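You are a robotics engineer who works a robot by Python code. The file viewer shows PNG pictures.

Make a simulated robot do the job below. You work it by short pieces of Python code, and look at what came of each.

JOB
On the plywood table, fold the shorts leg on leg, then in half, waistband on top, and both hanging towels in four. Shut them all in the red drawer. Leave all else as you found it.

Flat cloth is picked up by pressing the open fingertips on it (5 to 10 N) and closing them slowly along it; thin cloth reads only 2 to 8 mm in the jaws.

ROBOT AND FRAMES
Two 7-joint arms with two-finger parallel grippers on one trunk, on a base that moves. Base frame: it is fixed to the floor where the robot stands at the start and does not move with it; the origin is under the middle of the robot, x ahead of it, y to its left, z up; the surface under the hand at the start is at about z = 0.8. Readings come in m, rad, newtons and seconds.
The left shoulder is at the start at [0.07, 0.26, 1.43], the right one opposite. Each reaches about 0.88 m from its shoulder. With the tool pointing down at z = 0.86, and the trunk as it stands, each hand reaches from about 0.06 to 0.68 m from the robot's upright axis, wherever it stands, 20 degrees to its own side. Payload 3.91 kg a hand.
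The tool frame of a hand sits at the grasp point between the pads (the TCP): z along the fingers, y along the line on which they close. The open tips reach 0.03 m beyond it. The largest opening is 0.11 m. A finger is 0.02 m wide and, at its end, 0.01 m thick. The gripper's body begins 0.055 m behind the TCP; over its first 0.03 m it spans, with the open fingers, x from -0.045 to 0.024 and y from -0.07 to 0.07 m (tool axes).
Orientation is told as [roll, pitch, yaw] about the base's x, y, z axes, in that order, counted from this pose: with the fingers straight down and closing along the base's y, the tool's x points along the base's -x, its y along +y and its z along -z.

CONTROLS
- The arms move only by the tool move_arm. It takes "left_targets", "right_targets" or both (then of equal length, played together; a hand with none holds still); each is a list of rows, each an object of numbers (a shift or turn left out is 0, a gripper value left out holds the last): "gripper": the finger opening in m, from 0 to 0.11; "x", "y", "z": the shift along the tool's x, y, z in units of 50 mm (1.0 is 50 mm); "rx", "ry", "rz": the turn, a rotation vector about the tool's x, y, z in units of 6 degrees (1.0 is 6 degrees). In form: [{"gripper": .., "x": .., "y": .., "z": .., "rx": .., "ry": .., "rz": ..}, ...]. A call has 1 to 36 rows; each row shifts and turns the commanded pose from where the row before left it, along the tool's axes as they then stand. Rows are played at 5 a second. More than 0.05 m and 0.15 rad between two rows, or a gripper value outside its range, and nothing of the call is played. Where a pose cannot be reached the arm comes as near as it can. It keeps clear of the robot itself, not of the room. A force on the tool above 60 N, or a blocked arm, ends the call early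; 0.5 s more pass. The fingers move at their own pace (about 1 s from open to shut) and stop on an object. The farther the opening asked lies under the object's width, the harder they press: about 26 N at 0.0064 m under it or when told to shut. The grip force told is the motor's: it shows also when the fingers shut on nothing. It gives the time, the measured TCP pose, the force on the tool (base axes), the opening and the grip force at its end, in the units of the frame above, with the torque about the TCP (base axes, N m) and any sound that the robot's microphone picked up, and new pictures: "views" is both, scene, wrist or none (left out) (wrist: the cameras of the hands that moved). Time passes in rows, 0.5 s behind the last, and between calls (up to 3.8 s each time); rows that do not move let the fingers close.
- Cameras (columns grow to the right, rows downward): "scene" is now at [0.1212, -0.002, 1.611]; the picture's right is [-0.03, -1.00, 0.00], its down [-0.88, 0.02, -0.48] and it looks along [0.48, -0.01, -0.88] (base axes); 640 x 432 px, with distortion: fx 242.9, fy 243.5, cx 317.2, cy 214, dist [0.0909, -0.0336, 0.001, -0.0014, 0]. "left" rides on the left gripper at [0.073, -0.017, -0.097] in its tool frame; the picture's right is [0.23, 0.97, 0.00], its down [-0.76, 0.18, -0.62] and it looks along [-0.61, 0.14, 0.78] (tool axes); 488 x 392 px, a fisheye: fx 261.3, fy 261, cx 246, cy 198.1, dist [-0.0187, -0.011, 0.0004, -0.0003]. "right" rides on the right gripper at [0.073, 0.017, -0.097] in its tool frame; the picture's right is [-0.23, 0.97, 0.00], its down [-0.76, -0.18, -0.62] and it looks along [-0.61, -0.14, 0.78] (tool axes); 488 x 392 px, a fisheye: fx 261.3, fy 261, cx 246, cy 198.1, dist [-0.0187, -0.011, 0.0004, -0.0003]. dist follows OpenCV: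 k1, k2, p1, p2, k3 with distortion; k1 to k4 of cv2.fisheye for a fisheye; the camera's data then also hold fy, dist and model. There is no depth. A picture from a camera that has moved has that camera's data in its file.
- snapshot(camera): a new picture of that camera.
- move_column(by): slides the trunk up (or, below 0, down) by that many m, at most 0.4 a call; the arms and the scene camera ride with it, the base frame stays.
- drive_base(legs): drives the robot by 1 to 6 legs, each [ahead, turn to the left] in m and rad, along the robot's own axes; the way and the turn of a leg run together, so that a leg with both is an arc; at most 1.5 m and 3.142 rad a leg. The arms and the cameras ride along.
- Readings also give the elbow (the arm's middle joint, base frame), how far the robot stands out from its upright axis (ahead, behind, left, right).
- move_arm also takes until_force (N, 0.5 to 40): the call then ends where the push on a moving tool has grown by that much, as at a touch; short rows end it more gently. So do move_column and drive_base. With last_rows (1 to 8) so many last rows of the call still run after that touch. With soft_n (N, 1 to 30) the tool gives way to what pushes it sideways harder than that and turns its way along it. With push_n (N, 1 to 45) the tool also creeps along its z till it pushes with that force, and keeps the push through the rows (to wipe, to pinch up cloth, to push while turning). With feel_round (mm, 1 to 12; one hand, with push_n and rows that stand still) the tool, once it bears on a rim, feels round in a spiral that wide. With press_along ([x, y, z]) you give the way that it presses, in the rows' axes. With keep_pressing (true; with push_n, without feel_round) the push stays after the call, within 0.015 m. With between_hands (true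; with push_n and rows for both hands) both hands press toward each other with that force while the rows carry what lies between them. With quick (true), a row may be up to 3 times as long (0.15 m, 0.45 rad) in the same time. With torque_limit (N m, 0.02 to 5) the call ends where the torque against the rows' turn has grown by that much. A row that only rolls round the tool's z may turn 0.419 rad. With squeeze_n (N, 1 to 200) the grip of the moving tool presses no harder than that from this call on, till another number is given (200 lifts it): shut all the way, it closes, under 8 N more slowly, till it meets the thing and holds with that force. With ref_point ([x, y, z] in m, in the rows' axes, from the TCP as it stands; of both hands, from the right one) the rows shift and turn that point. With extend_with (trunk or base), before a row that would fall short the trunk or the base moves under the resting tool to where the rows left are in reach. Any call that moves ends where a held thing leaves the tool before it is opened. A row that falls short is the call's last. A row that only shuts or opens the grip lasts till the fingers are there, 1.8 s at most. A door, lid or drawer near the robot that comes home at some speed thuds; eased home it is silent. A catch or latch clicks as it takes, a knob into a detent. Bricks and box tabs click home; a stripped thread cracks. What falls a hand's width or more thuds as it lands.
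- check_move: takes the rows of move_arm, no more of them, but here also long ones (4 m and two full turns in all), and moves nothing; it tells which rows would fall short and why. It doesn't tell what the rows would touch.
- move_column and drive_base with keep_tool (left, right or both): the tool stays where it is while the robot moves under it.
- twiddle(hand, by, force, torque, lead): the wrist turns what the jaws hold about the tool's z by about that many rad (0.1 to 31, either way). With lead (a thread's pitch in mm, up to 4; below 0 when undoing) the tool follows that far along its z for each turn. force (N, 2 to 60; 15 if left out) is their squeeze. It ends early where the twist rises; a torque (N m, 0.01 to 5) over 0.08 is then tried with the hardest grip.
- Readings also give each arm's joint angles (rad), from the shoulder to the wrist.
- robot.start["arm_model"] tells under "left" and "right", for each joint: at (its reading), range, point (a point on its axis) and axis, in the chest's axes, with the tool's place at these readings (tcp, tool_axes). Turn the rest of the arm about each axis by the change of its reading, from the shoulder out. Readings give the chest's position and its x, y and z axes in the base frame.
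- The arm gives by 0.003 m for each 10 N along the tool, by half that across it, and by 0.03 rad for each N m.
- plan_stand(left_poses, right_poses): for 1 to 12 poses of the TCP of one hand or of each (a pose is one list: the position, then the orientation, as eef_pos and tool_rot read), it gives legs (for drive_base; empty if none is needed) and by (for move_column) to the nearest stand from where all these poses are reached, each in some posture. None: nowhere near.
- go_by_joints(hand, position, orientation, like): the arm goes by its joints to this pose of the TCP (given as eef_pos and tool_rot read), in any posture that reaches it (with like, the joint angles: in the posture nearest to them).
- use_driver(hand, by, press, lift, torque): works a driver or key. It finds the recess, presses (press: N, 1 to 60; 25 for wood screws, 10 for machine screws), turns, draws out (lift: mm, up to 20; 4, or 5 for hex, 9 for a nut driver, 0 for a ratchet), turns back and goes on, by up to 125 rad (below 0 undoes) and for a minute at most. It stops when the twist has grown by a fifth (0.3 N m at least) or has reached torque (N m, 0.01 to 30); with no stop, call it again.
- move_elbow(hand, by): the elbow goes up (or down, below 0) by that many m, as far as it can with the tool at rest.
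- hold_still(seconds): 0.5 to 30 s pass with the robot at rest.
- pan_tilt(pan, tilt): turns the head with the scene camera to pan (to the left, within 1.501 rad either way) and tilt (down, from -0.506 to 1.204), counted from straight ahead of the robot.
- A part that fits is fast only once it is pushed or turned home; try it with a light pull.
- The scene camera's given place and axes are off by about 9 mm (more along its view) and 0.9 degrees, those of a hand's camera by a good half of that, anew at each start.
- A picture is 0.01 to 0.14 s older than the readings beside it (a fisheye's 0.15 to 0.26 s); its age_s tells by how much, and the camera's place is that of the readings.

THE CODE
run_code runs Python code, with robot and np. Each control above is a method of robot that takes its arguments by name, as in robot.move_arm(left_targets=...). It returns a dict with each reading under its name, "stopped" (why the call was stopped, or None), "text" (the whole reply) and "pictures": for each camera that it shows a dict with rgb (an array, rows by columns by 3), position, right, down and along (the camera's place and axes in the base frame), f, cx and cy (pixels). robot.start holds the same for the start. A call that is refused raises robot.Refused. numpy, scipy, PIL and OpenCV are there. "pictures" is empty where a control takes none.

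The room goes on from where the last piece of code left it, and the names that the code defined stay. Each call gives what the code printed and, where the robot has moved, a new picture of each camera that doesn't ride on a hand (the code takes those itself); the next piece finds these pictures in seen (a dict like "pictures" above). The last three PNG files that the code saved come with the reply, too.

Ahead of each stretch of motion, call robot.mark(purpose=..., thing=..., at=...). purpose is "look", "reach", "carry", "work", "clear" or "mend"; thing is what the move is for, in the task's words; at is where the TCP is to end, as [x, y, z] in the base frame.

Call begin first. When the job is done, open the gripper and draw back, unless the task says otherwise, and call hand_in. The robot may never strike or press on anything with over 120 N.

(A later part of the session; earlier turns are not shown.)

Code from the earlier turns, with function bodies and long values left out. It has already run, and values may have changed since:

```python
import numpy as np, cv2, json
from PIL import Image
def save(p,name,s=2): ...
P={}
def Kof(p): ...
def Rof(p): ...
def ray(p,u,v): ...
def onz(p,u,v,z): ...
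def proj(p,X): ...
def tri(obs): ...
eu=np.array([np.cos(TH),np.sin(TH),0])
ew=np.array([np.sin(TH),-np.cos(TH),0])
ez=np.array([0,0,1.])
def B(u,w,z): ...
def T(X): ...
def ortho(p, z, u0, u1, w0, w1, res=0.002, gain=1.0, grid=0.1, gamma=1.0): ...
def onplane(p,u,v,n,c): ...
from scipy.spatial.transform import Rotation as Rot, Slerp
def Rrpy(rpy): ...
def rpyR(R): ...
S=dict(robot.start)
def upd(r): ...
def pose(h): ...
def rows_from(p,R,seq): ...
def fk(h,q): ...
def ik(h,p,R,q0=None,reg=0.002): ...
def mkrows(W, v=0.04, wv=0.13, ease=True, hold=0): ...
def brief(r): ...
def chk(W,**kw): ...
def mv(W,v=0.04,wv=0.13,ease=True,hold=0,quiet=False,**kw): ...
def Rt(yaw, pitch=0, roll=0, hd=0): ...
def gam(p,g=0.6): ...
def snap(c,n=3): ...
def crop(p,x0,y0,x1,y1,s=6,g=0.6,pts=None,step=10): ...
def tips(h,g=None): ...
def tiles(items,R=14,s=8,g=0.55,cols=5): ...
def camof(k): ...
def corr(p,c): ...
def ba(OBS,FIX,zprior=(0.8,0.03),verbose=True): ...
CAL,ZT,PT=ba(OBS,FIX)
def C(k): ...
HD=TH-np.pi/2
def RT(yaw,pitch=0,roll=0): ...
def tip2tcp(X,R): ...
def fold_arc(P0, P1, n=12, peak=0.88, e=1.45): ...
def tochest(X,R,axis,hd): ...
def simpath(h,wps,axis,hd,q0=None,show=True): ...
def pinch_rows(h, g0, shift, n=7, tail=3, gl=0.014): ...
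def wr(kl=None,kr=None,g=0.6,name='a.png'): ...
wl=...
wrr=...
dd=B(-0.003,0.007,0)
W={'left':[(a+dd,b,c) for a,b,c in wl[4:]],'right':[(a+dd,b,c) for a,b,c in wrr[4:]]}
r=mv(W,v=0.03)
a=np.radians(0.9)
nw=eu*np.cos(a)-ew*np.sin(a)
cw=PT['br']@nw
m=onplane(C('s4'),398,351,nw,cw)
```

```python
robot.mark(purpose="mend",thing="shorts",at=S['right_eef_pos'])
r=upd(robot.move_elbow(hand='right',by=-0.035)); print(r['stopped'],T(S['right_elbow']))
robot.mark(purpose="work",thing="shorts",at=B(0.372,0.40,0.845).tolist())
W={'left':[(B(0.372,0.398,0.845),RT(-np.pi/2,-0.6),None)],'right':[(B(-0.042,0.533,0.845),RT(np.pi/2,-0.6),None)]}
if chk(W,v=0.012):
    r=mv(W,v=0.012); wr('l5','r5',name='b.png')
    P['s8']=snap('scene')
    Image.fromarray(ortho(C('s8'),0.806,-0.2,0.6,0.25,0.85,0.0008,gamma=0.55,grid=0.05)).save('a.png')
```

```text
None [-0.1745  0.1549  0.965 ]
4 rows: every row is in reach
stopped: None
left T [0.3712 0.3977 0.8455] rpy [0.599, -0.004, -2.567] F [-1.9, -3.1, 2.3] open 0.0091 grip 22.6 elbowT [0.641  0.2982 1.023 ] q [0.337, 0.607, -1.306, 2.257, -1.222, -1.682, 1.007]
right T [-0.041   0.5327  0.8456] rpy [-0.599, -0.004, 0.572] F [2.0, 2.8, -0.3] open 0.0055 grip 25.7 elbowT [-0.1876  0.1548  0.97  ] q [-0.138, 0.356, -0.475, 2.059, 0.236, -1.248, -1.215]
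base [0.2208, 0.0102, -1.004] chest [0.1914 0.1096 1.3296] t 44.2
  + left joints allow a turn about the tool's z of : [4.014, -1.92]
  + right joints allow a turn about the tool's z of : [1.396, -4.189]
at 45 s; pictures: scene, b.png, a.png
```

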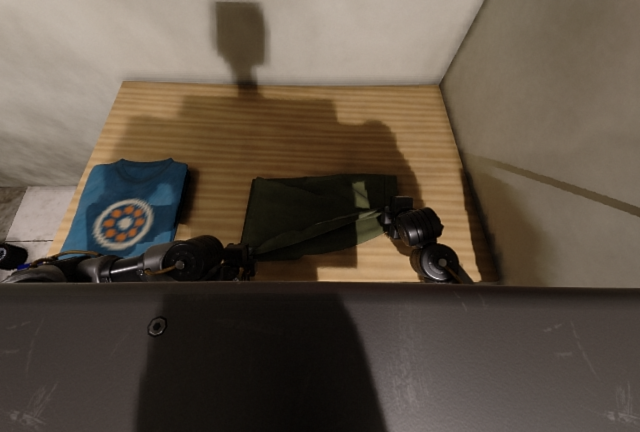

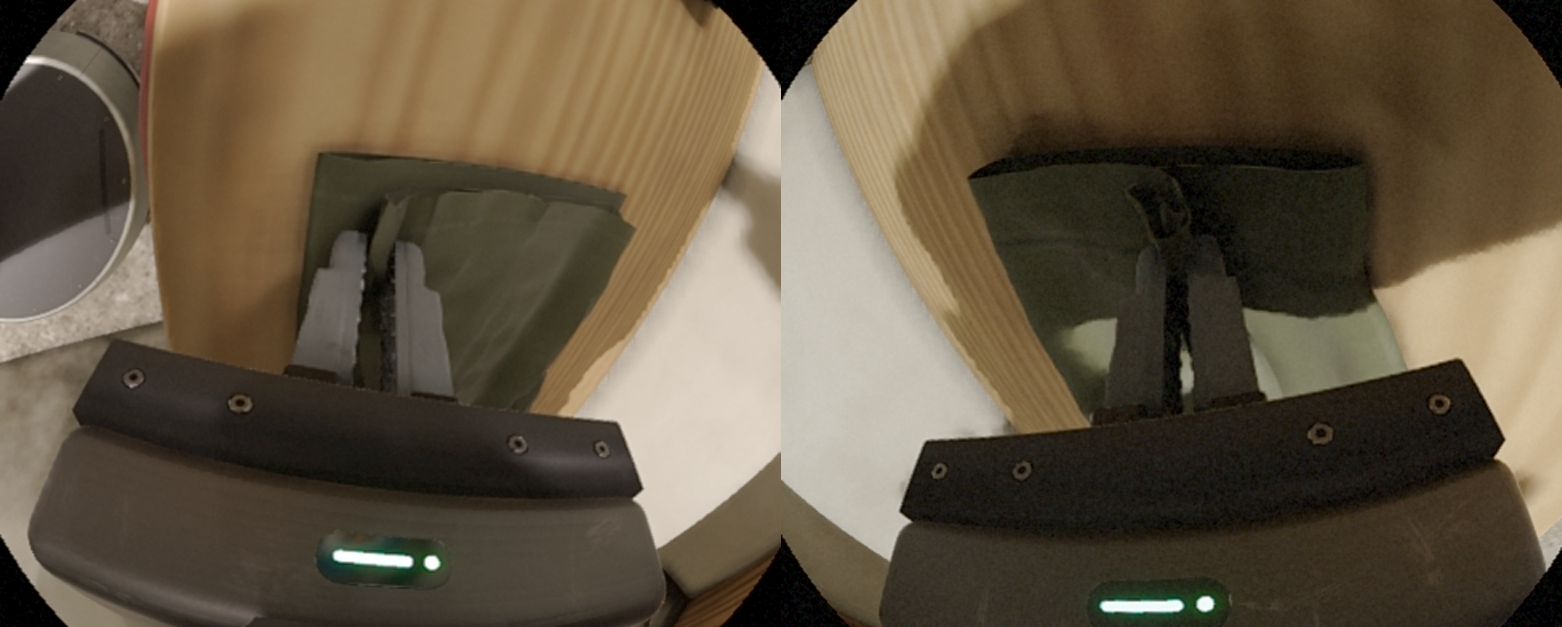

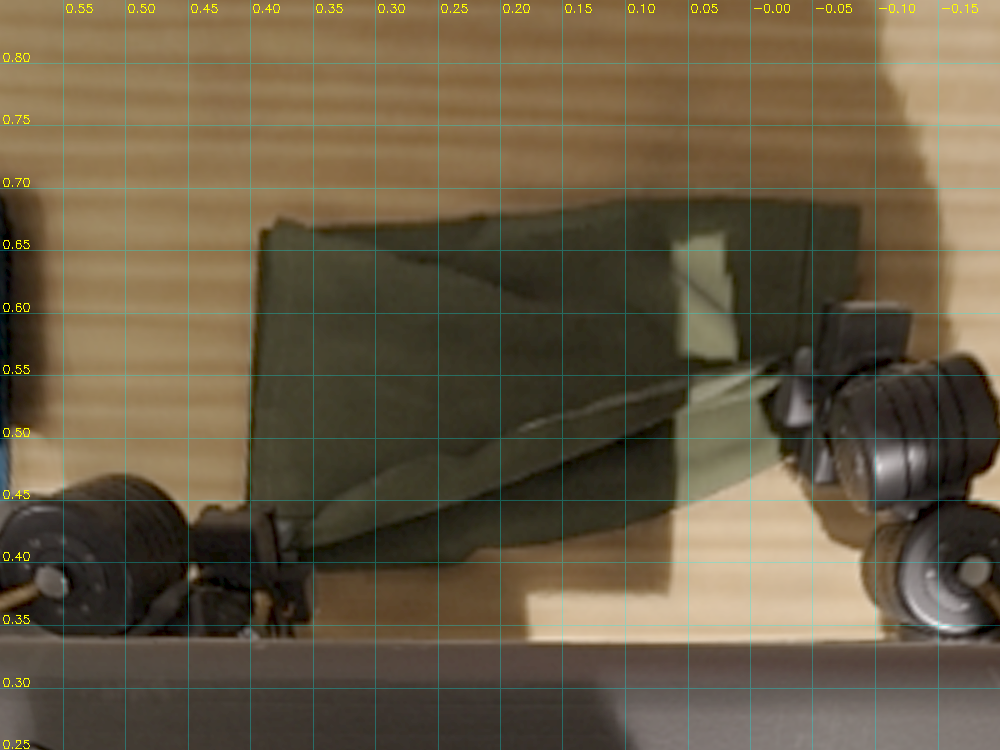

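```python
robot.mark(purpose="clear",thing="shorts",at=B(0.39,0.39,0.92).tolist())
r=upd(robot.move_arm(left_targets=[dict(gripper=0.03),{},{}],right_targets=[dict(gripper=0.03),{},{}]))
W={'left':[(B(0.372,0.385,0.875),RT(-np.pi/2,-0.6),0.04),(B(0.40,0.40,0.92),RT(-np.pi/2,-0.45),0.05)],'right':[(B(-0.042,0.515,0.875),RT(np.pi/2,-0.6),0.04),(B(-0.07,0.54,0.92),RT(np.pi/2,-0.45),0.05)]}
if chk(W,v=0.025):
    r=mv(W,v=0.025); wr('l6','r6',name='b.png')
    P['s9']=snap('scene')
    Image.fromarray(ortho(C('s9'),0.806,-0.2,0.6,0.25,0.85,0.0008,gamma=0.55,grid=0.05)).save('a.png')
```

```text
5 rows: every row is in reach
stopped: None
left T [0.4    0.4007 0.9188] rpy [0.452, 0.002, -2.564] F [-0.1, -0.3, 1.7] open 0.0502 grip 0.0 elbowT [0.6917 0.2238 1.038 ] q [0.089, 0.761, -1.065, 2.512, -0.012, -1.689, -0.34]
right T [-0.0702  0.539   0.9201] rpy [-0.454, 0.0, 0.581] F [0.1, 0.3, 0.1] open 0.0504 grip 0.1 elbowT [-0.1364  0.188   0.955 ] q [-0.049, 0.199, -0.258, 2.222, 0.407, -1.695, -1.663]
base [0.2208, 0.0102, -1.004] chest [0.1914 0.1098 1.3287] t 52.2
  + left joints allow a turn about the tool's z of : [2.793, -3.491]
  + right joints allow a turn about the tool's z of : [4.712, -1.396]
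at 54 s; pictures: scene, b.png, a.png
```

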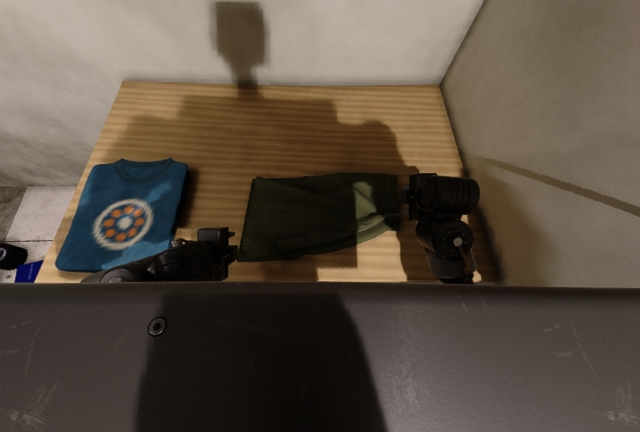

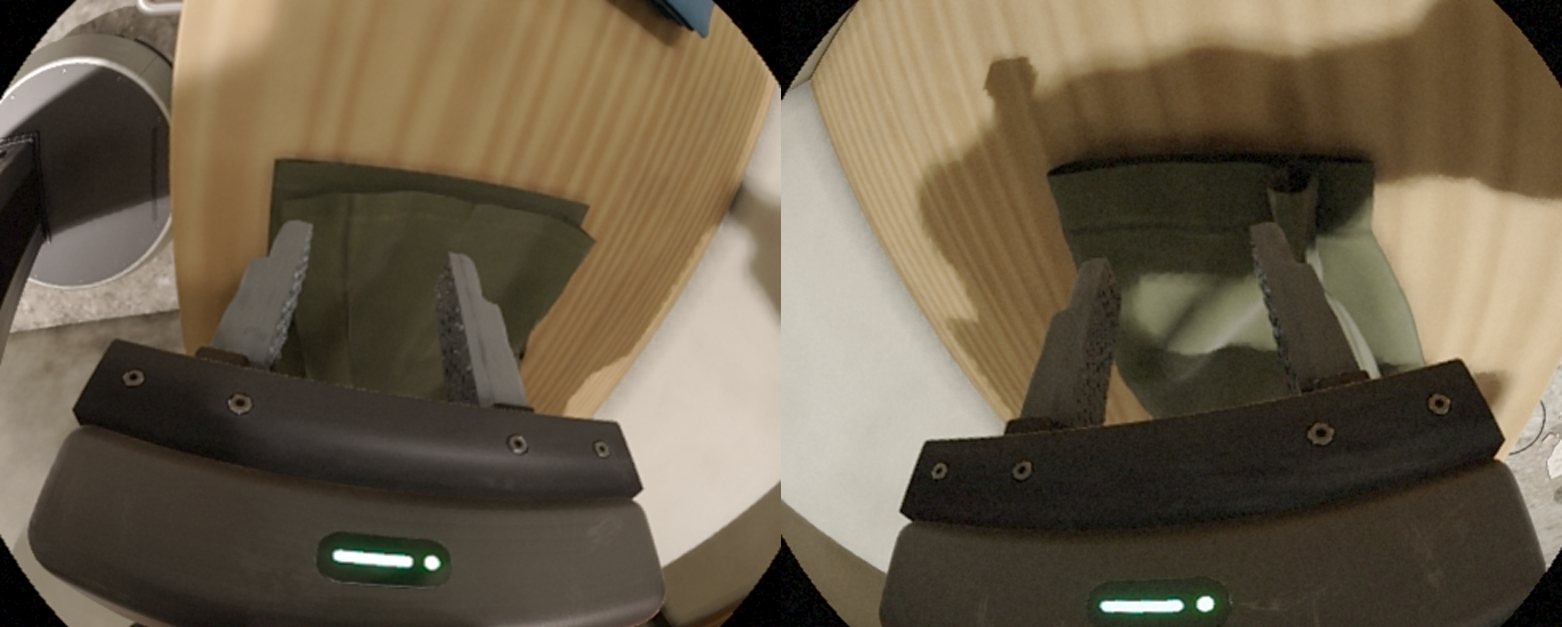

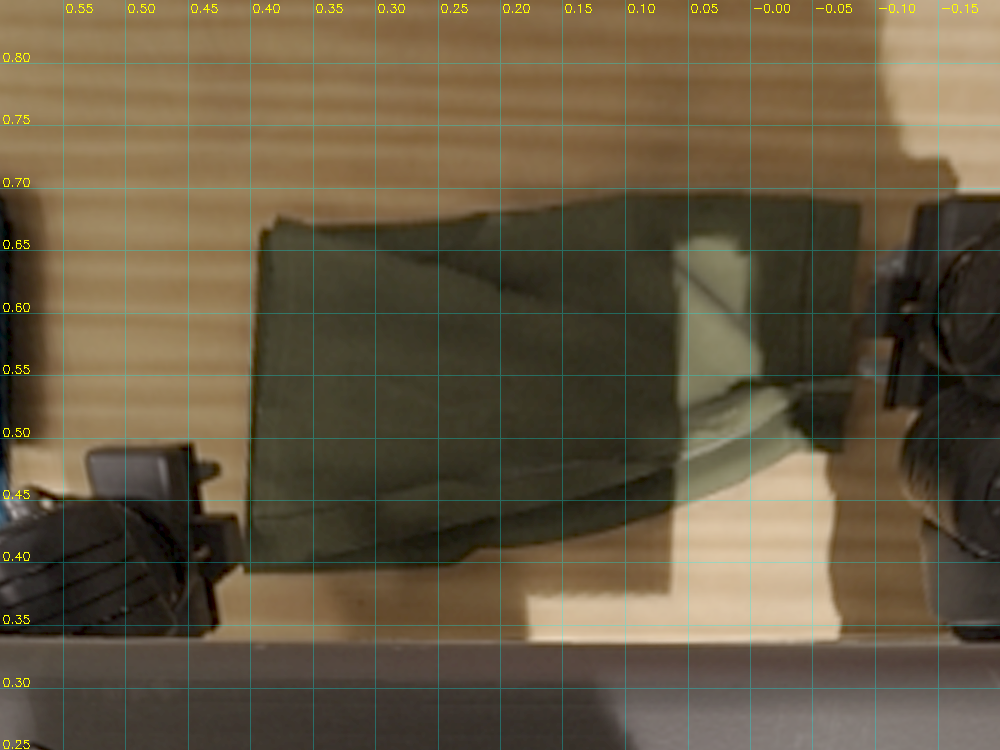

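```python
P['s9']=snap('scene',8);P['r6']=snap('right',8)
def stretch(im,lo=1,hi=70):
    a,b=np.percentile(im,lo),np.percentile(im,hi); return np.clip((im.astype(float)-a)/(b-a)*220,0,255).astype(np.uint8)
Image.fromarray(stretch(crop(P['s9'],230,160,420,270,6))).save('a.png')
Image.fromarray(stretch(crop(P['r6'],150,80,420,250,4,step=20))).save('b.png')
Image.fromarray(stretch(ortho(C('r6'),0.812,-0.15,0.25,0.4,0.75,0.0004,gamma=0.55,grid=0.05))).save('c.png')
```

```text
at 54 s; pictures: a.png, b.png, c.png
```

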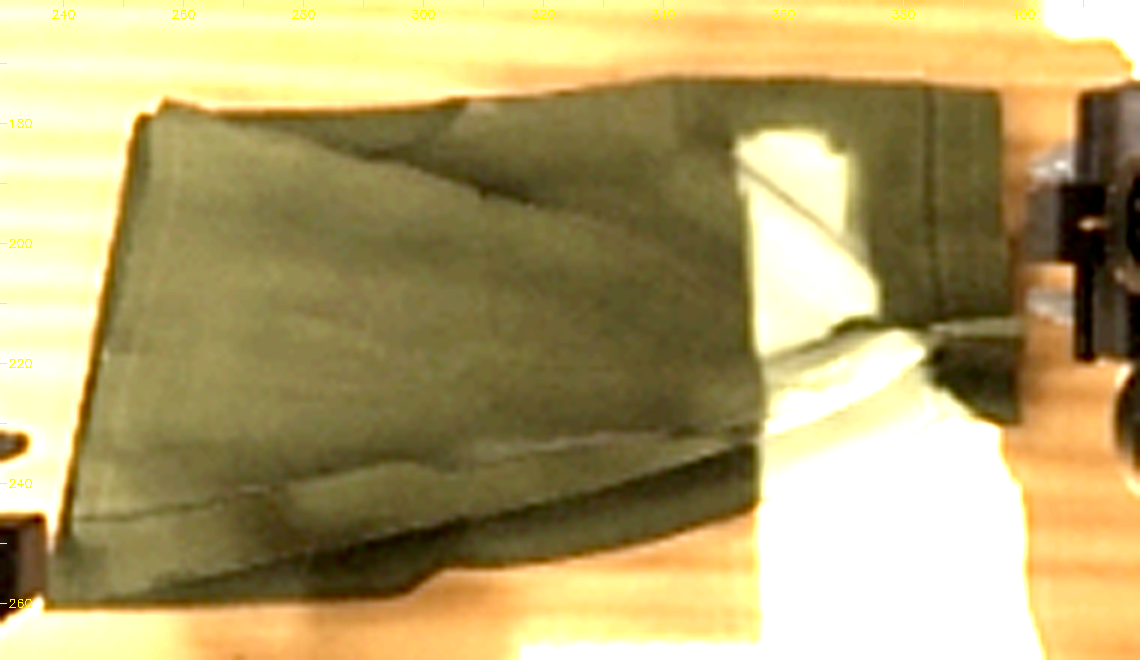

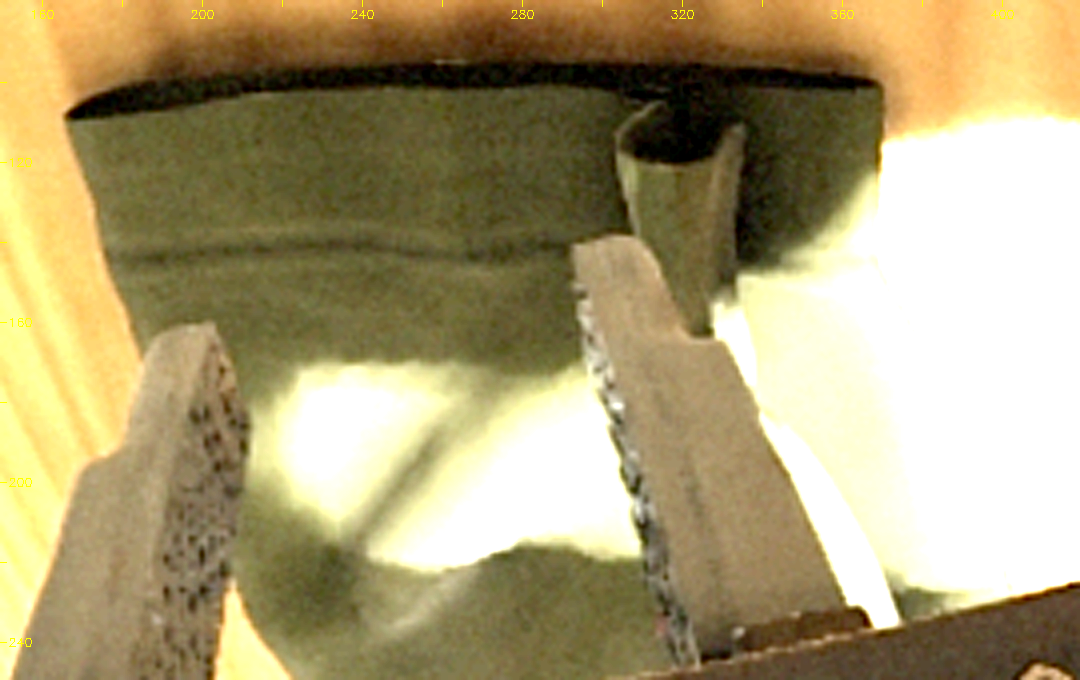

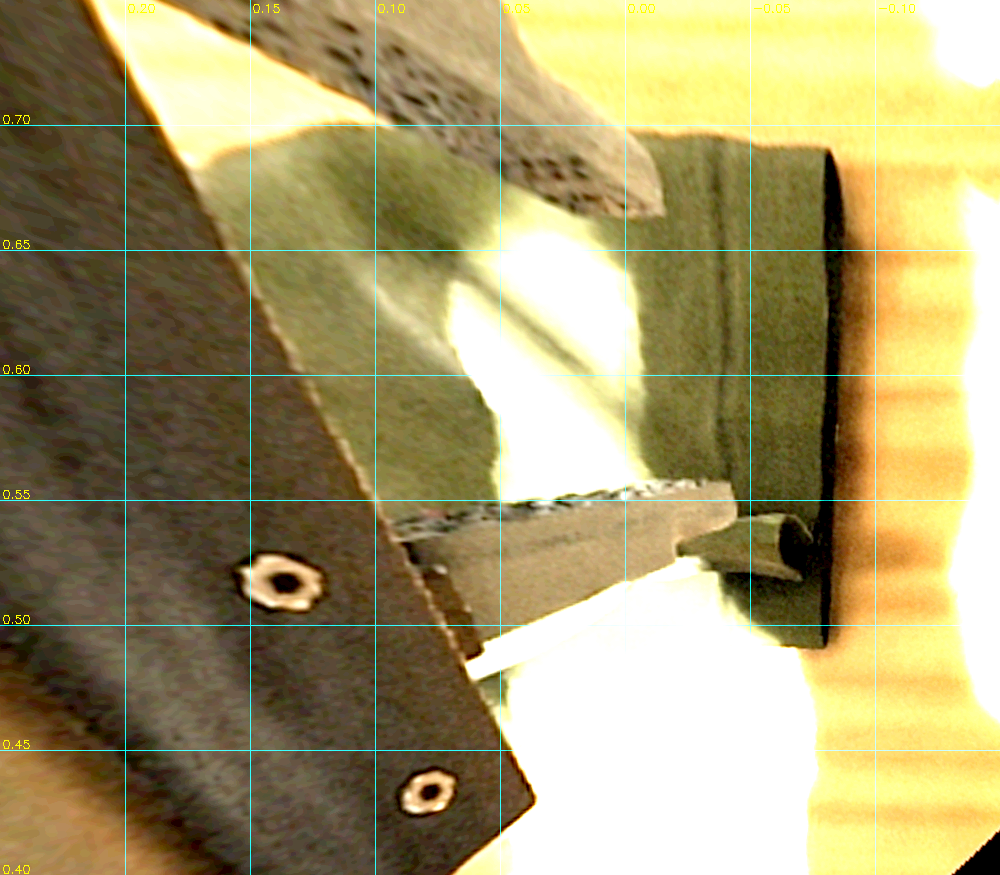

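```python
def at(X,R,loc): return np.array(X)-R@np.array(loc)   # TCP that puts tool point loc at X
Rb=RT(np.pi/2,-0.45); loc=[0,0.033,0.03]
print(T(Rb@np.array(loc)))
wr_=[(at(B(-0.04,0.585,0.84),Rb,loc),Rb,None),(at(B(-0.04,0.562,0.812),Rb,loc),Rb,None),(at(B(-0.04,0.52,0.811),Rb,loc),Rb,None),(at(B(-0.04,0.48,0.811),Rb,loc),Rb,None),(at(B(-0.06,0.465,0.86),Rb,loc),Rb,None)]
pl,Rl=pose('left')
wl_=[(pl+(B(0.52,0.47,0.94)-pl)*f,Rl,None) for f in(0.35,0.5,0.65,0.8,1)]
W={'left':wl_,'right':wr_}
simpath('right',wr_,np.array(S['chest position']),HD)
if chk(W,v=0.018):
    robot.mark(purpose="work",thing="shorts",at=wr_[-1][0].tolist())
    r=mv(W,v=0.018); wr(None,'r7',name='b.png')
    P['s10']=snap('scene',4)
    Image.fromarray(stretch(crop(P['s10'],230,160,420,270,6),1,90)).save('a.png')
```

```text
[ 0.     -0.0167 -0.0414]
[-0.04    0.6017  0.8814] 0.0 [ 0.07  0.11 -0.28  1.95  0.39 -1.56 -1.66] [-0.1   0.23  0.95]
[-0.04    0.5787  0.8534] 0.0 [-0.02  0.09 -0.26  1.95  0.39 -1.47 -1.68] [-0.09  0.2   0.95]
[-0.04    0.5367  0.8524] 0.0 [-0.11  0.17 -0.33  2.06  0.42 -1.47 -1.62] [-0.12  0.17  0.95]
[-0.04    0.4967  0.8524] 0.0 [-0.18  0.29 -0.45  2.15  0.44 -1.45 -1.49] [-0.16  0.14  0.96]
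[-0.06    0.4817  0.9014] 0.0 [-0.19  0.36 -0.42  2.32  0.43 -1.61 -1.46] [-0.19  0.14  0.97]
16 rows: every row is in reach
stopped: None
left T [0.5199 0.469  0.9412] rpy [0.455, 0.0, -2.564] F [0.0, 0.2, 2.0] open 0.0502 grip 0.0 elbowT [0.6603 0.1712 1.013 ] q [-0.119, 0.628, -0.546, 2.443, 1.152, -1.721, -1.913]
right T [-0.0601  0.4817  0.9026] rpy [-0.447, 0.002, 0.572] F [0.2, 0.5, -0.3] open 0.0504 grip 0.0 elbowT [-0.196   0.1458  0.973 ] q [-0.164, 0.379, -0.456, 2.318, 0.452, -1.614, -1.442]
base [0.2208, 0.0103, -1.004] chest [0.1917 0.1093 1.3292] t 57.4
  + left joints allow a turn about the tool's z of : [1.047, -5.061]
  + right joints allow a turn about the tool's z of : [4.363, -1.571]
at 57 s; pictures: scene, b.png, a.png
```

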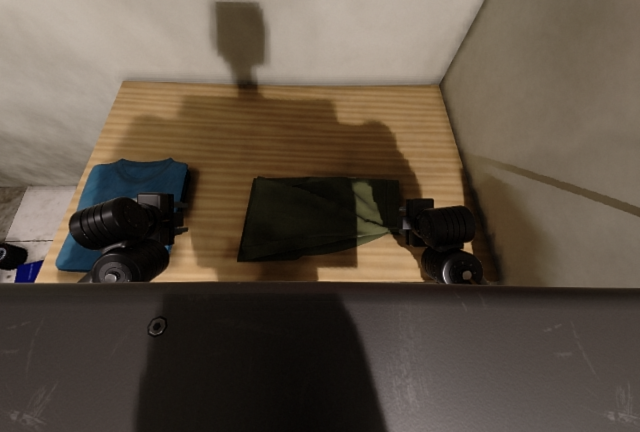

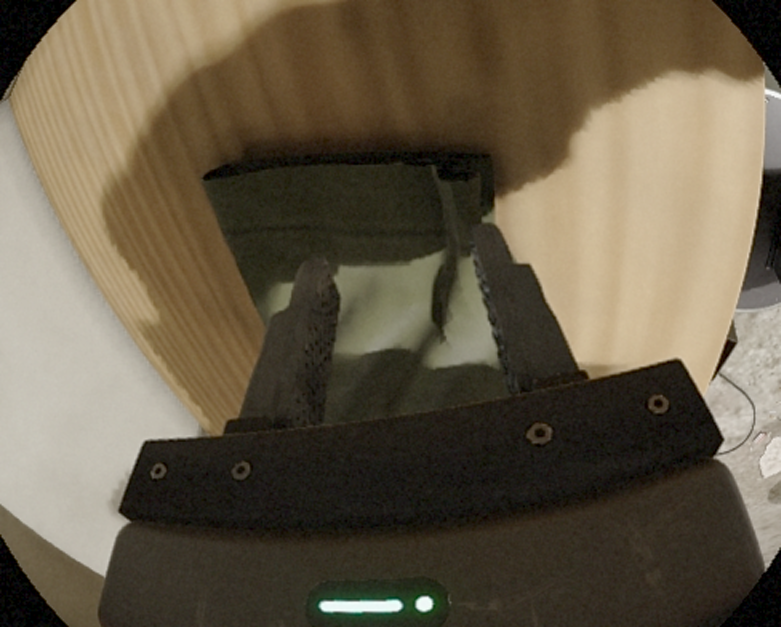

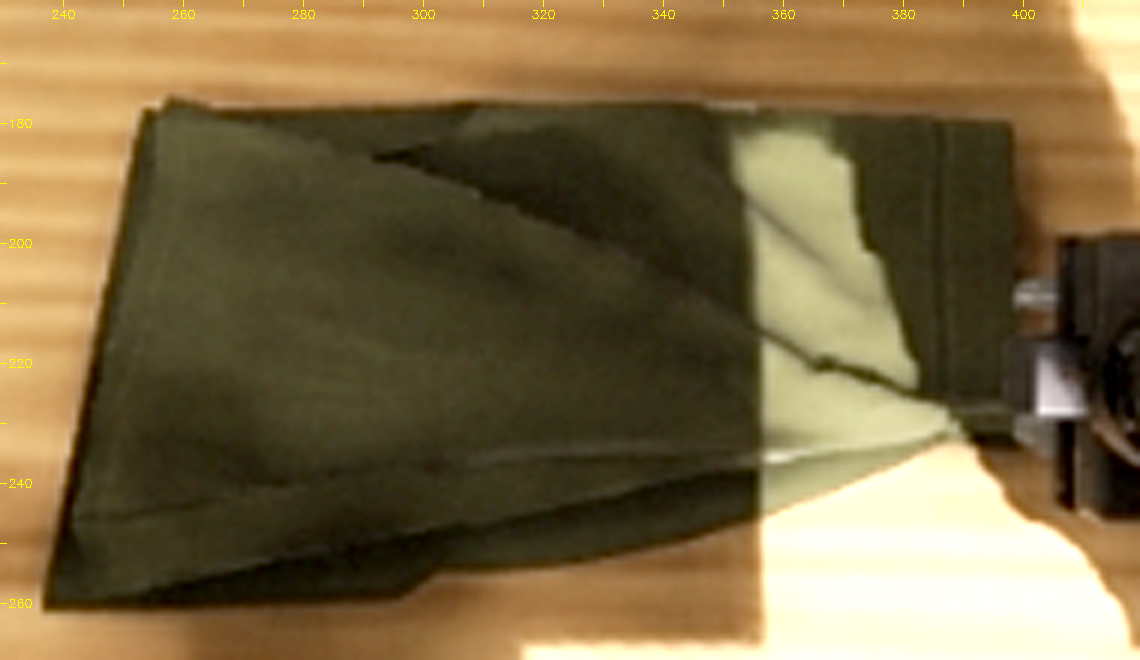

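```python
P['r7']=snap('right',8);P['l7']=snap('left',4)
Image.fromarray(stretch(ortho(C('s10'),0.806,-0.15,0.45,0.33,0.75,0.0005,gamma=0.55,grid=0.05),1,92)).save('a.png')
Image.fromarray(stretch(crop(P['r7'],110,80,370,260,4,step=20),1,85)).save('b.png')
Image.fromarray(stretch(crop(P['l7'],60,80,400,270,3,step=20),1,95)).save('c.png')
```

```text
at 57 s; pictures: a.png, b.png, c.png
```

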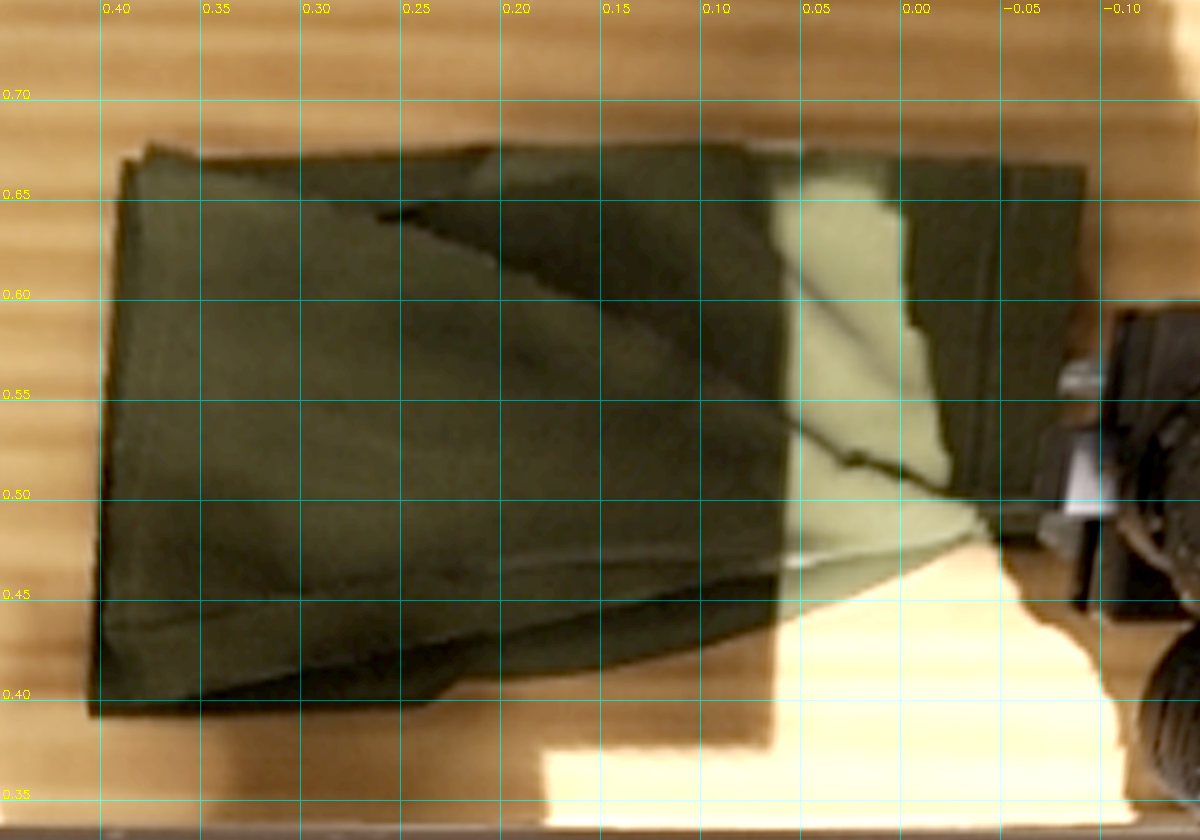

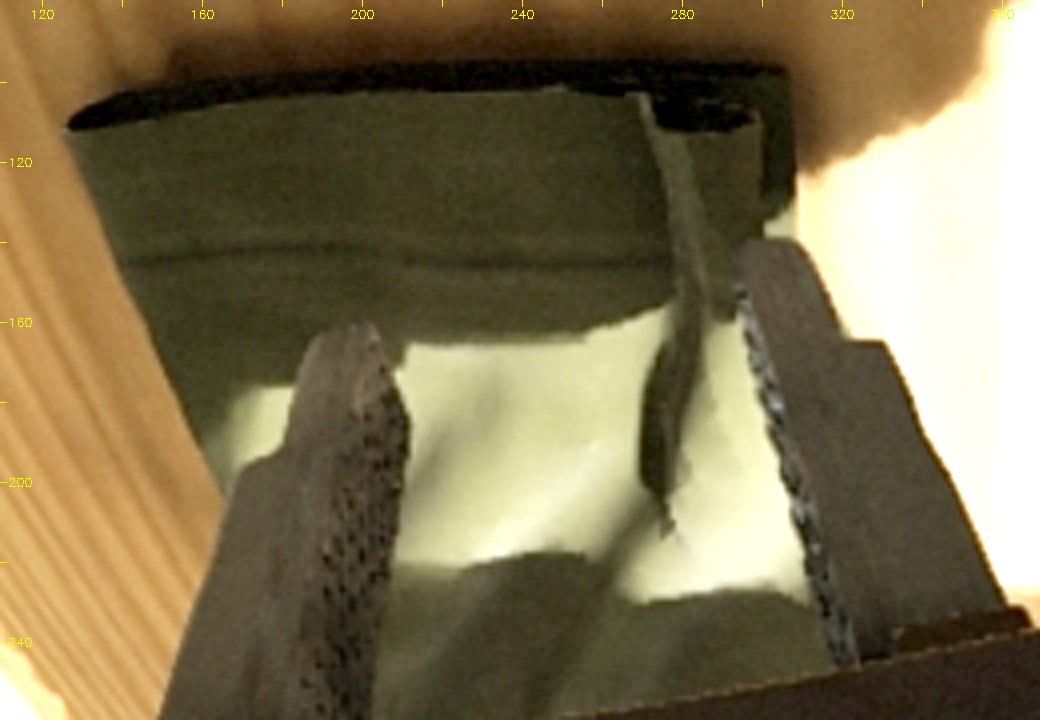

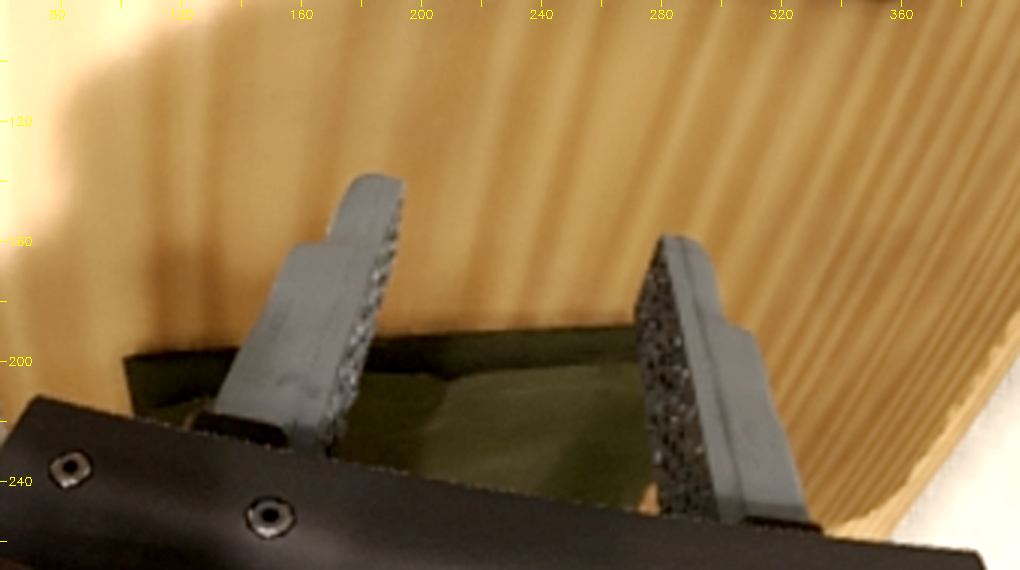

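```python
robot.mark(purpose="mend",thing="shorts",at=B(0.29,0.447,0.84).tolist())
r=upd(robot.move_column(by=0.098)); print(r['stopped'],S['trunk travel left (down, up)'])
W={'left':[(B(0.31,0.45,0.90),RT(-np.pi/2,-0.1),0.03),(B(0.29,0.447,0.865),RT(-np.pi/2),0.03)],
   'right':[(B(-0.07,0.56,0.92),RT(0.3,-0.1),0.06),(B(-0.07,0.575,0.88),RT(0,0),0.06)]}
if chk(W):
    r=mv(W); P['l8']=snap('left',6);P['r8']=snap('right',6)
    Image.fromarray(stretch(crop(C('l8'),60,20,400,260,3,step=20,pts=proj(C('l8'),tips('left')-ez*0.025)),1,85)).save('a.png')
    Image.fromarray(stretch(crop(C('r8'),60,20,400,260,3,step=20),1,85)).save('b.png')
```

```text
None [-0.938, 0.002]
14 rows: every row is in reach
stopped: None
left T [0.2901 0.4464 0.8644] rpy [-0.005, 0.003, -2.564] F [-0.1, 0.0, -0.2] open 0.0302 grip 0.1 elbowT [0.4696 0.206  1.049 ] q [0.009, 0.106, -0.778, 1.751, 0.607, -1.714, -1.384]
right T [-0.0704  0.5754  0.8808] rpy [0.003, 0.004, -0.995] F [0.2, 0.6, 0.1] open 0.0603 grip 0.0 elbowT [-0.0891  0.2915  1.066 ] q [0.229, 0.075, -0.319, 1.473, 0.976, -1.747, -0.677]
base [0.2208, 0.0103, -1.004] chest [0.1913 0.1095 1.4274] t 62.8
  + left joints allow a turn about the tool's z of : [2.618, -4.887]
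  + right joints allow a turn about the tool's z of : [4.014, -4.014]
at 63 s; pictures: scene, a.png, b.png
```

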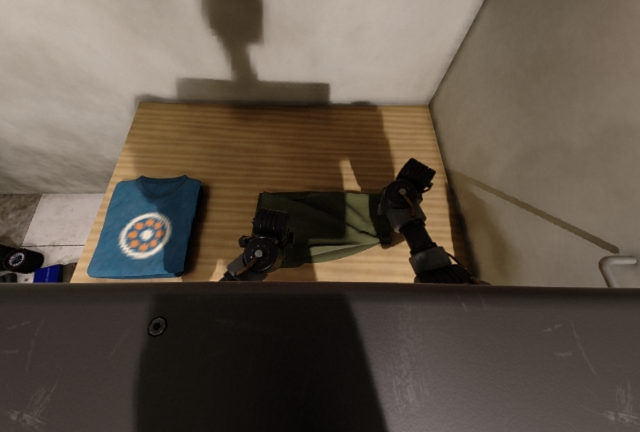

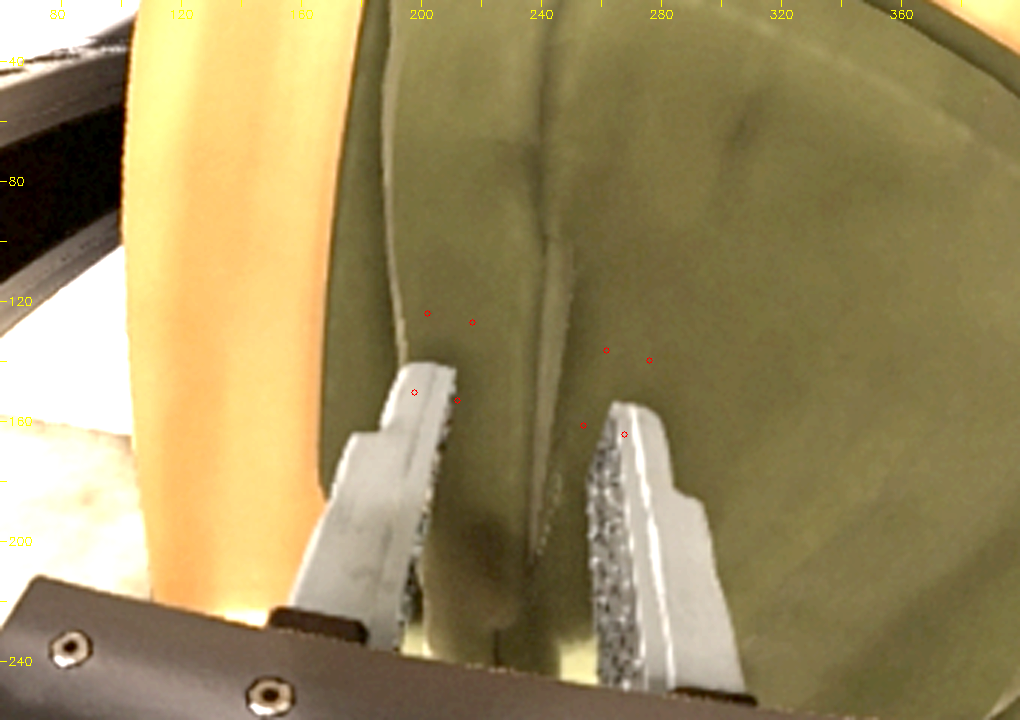

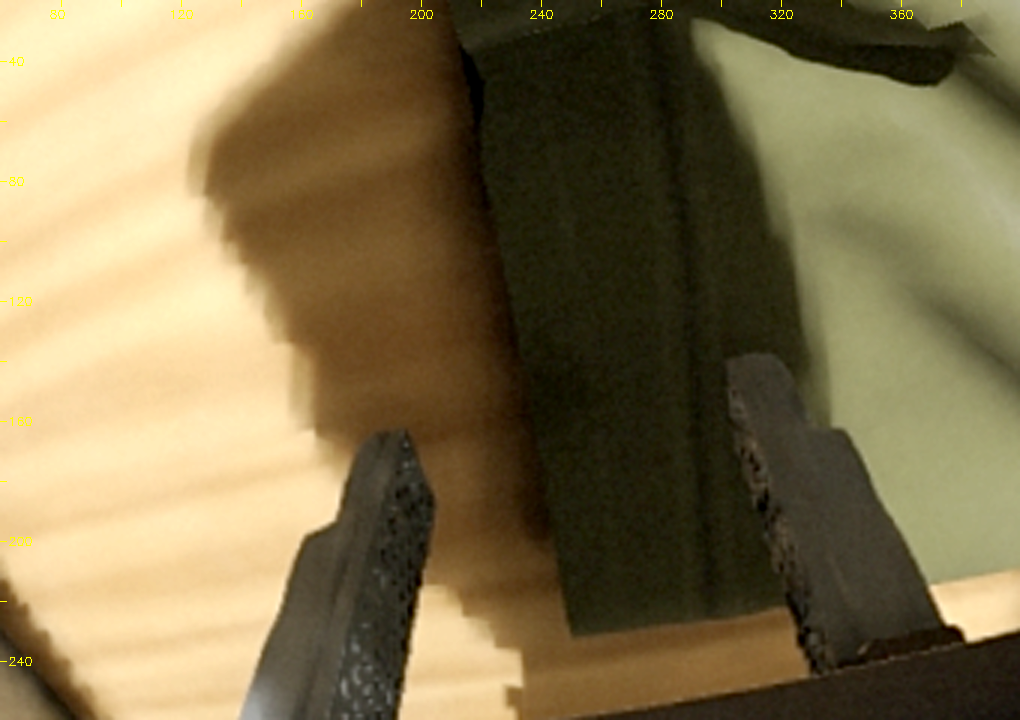

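```python
Rl=RT(-np.pi/2)
r=mv({'left':[(B(0.29,0.448,0.843),Rl,None)]},quiet=True)
r=upd(robot.move_arm(left_targets=[{}]*3+[dict(gripper=0.022),dict(gripper=0.014),dict(gripper=0.0),{},{},{}],push_n=3)); brief(r)
r=mv({'left':[(B(0.29,0.438,0.862),Rl,None)]},v=0.012)
P['l9']=snap('left',4)
Image.fromarray(stretch(crop(C('l9'),60,0,460,260,3,step=20),1,85)).save('a.png')
```

```text
stopped: None
left T [0.2902 0.4484 0.8369] rpy [0.005, 0.005, -2.564] F [0.0, 0.3, 3.0] open 0.0021 grip 26.5 elbowT [0.4528 0.1951 1.048 ] q [-0.024, 0.058, -0.71, 1.656, 0.586, -1.606, -1.436]
right T [-0.0705  0.5749  0.881 ] rpy [0.004, 0.002, -0.993] F [0.4, 0.7, 0.1] open 0.0603 grip 0.0 elbowT [-0.0891  0.2915  1.066 ] q [0.229, 0.077, -0.321, 1.475, 0.976, -1.747, -0.679]
base [0.2208, 0.0103, -1.004] chest [0.1913 0.1091 1.4274] t 66.9
  + left_mean force : [0.12, 0.13, 1.1]
  + right_mean force : [0.37, 0.67, 0.13]
  + left joints allow a turn about the tool's z of : [3.142, -5.061]
stopped: None
left T [0.2905 0.4384 0.8612] rpy [-0.003, -0.004, -2.564] F [0.1, -0.1, -0.6] open 0.0021 grip 25.8 elbowT [0.4706 0.1971 1.049 ] q [-0.016, 0.108, -0.773, 1.763, 0.597, -1.696, -1.377]
right T [-0.0704  0.5751  0.8809] rpy [0.002, 0.004, -0.993] F [0.5, 0.7, 0.0] open 0.0603 grip 0.0 elbowT [-0.0891  0.2915  1.066 ] q [0.229, 0.077, -0.321, 1.475, 0.976, -1.747, -0.679]
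base [0.2208, 0.0102, -1.004] chest [0.1915 0.1094 1.4274] t 68.1
  + left joints allow a turn about the tool's z of : [2.618, -4.887]
at 68 s; pictures: scene, a.png
```

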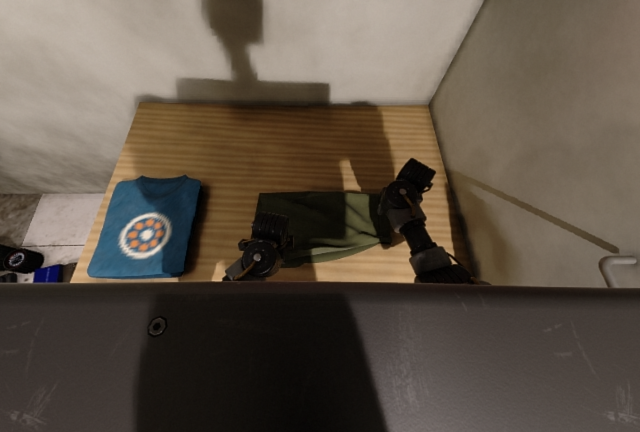

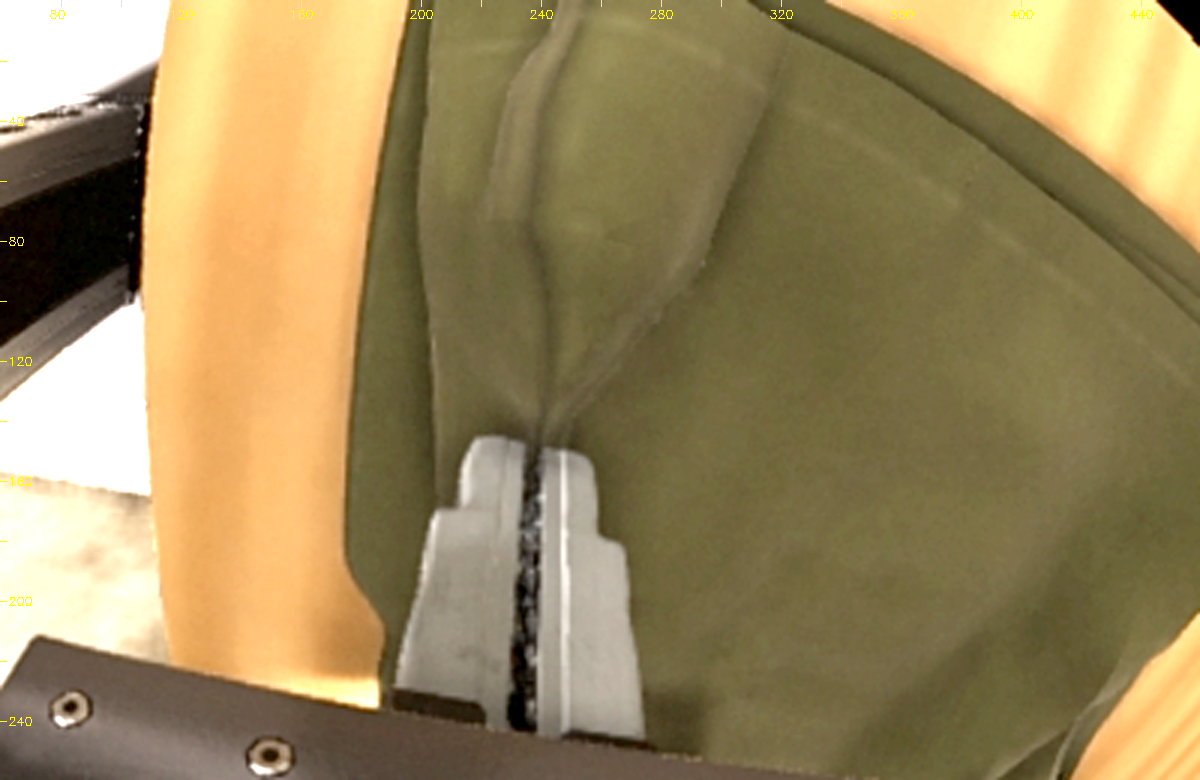

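```python
r=mv({'left':[(B(0.29,0.415,0.858),Rl,None),(B(0.288,0.396,0.840),Rl,None)]},v=0.012,quiet=True)
P['l10']=snap('left',4)
Image.fromarray(stretch(crop(C('l10'),60,0,460,260,3,step=20),1,85)).save('a.png')
```

```text
at 70 s; pictures: scene, a.png
```

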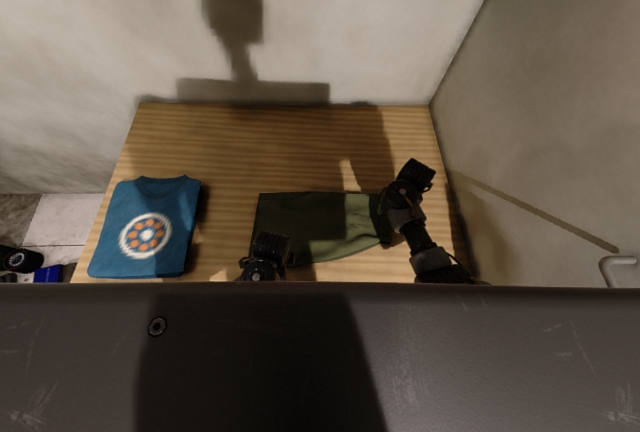

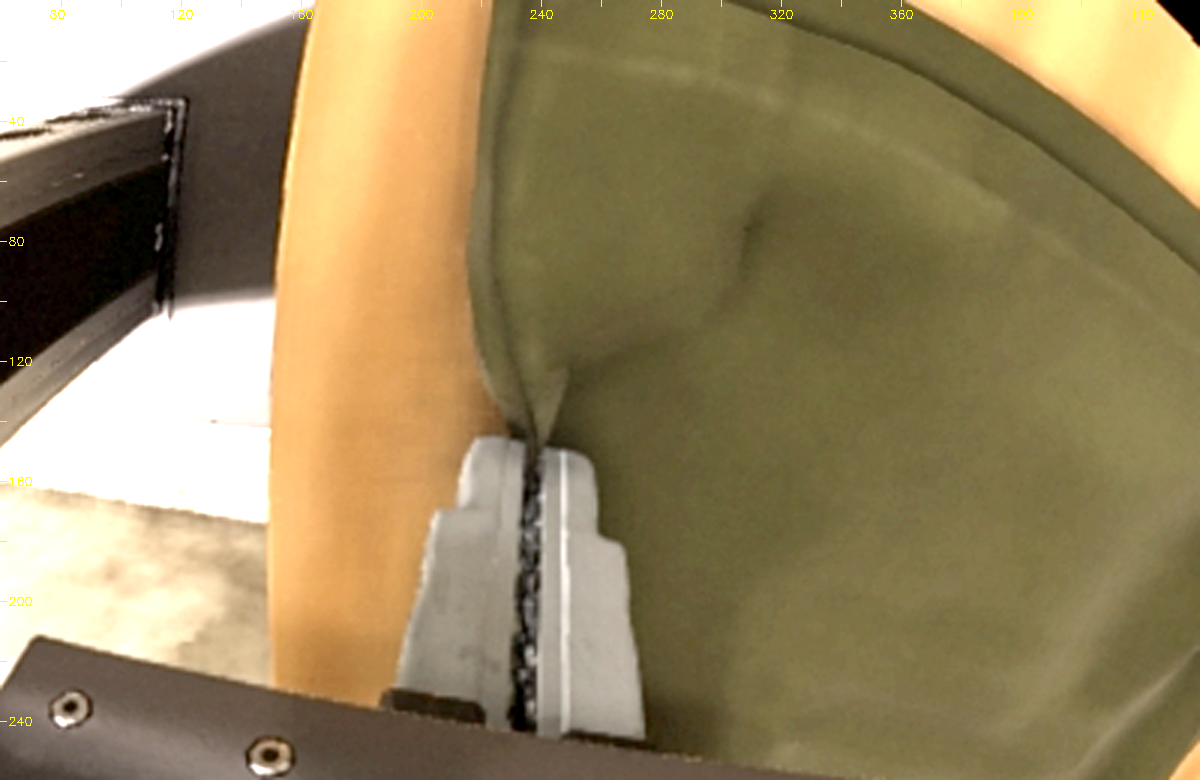

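```python
robot.mark(purpose="clear",thing="shorts",at=B(0.6,0.33,0.92).tolist())
r=upd(robot.move_arm(left_targets=[dict(gripper=0.025),{}]))
W={'left':[(B(0.30,0.39,0.88),Rl,0.04),(B(0.45,0.34,0.92),Rl,0.05),(B(0.62,0.27,0.90),Rl,0.06)]}
if chk(W):
    r=mv(W); P['s11']=snap('scene',6); P['r8']=snap('right',6); P['l11']=snap('left',4)
    Image.fromarray(stretch(ortho(C('s11'),0.806,-0.15,0.45,0.33,0.75,0.0005,gamma=0.55,grid=0.05),1,92)).save('a.png')
    Image.fromarray(ortho(C('r8'),0.810,-0.15,0.1,0.45,0.72,0.0004,gamma=0.45,grid=0.025)).save('b.png')
    save(gam(P['l11']),'c.png')
```

```text
11 rows: every row is in reach
stopped: None
left T [0.6197 0.268  0.8998] rpy [0.004, 0.002, -2.562] F [0.0, -0.2, -0.1] open 0.0603 grip 0.2 elbowT [0.4852 0.0277 1.082 ] q [-0.496, 0.063, 0.318, 2.126, 1.159, -1.791, -2.964]
right T [-0.0698  0.5752  0.8808] rpy [0.002, 0.004, -0.993] F [0.3, 0.2, -0.1] open 0.0603 grip 0.1 elbowT [-0.0891  0.2915  1.066 ] q [0.229, 0.077, -0.321, 1.475, 0.976, -1.747, -0.679]
base [0.2208, 0.0103, -1.004] chest [0.1917 0.1093 1.4273] t 73.4
  + left joints allow a turn about the tool's z of : [0.0, -1.92]
at 73 s; pictures: scene, a.png, b.png, c.png
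```

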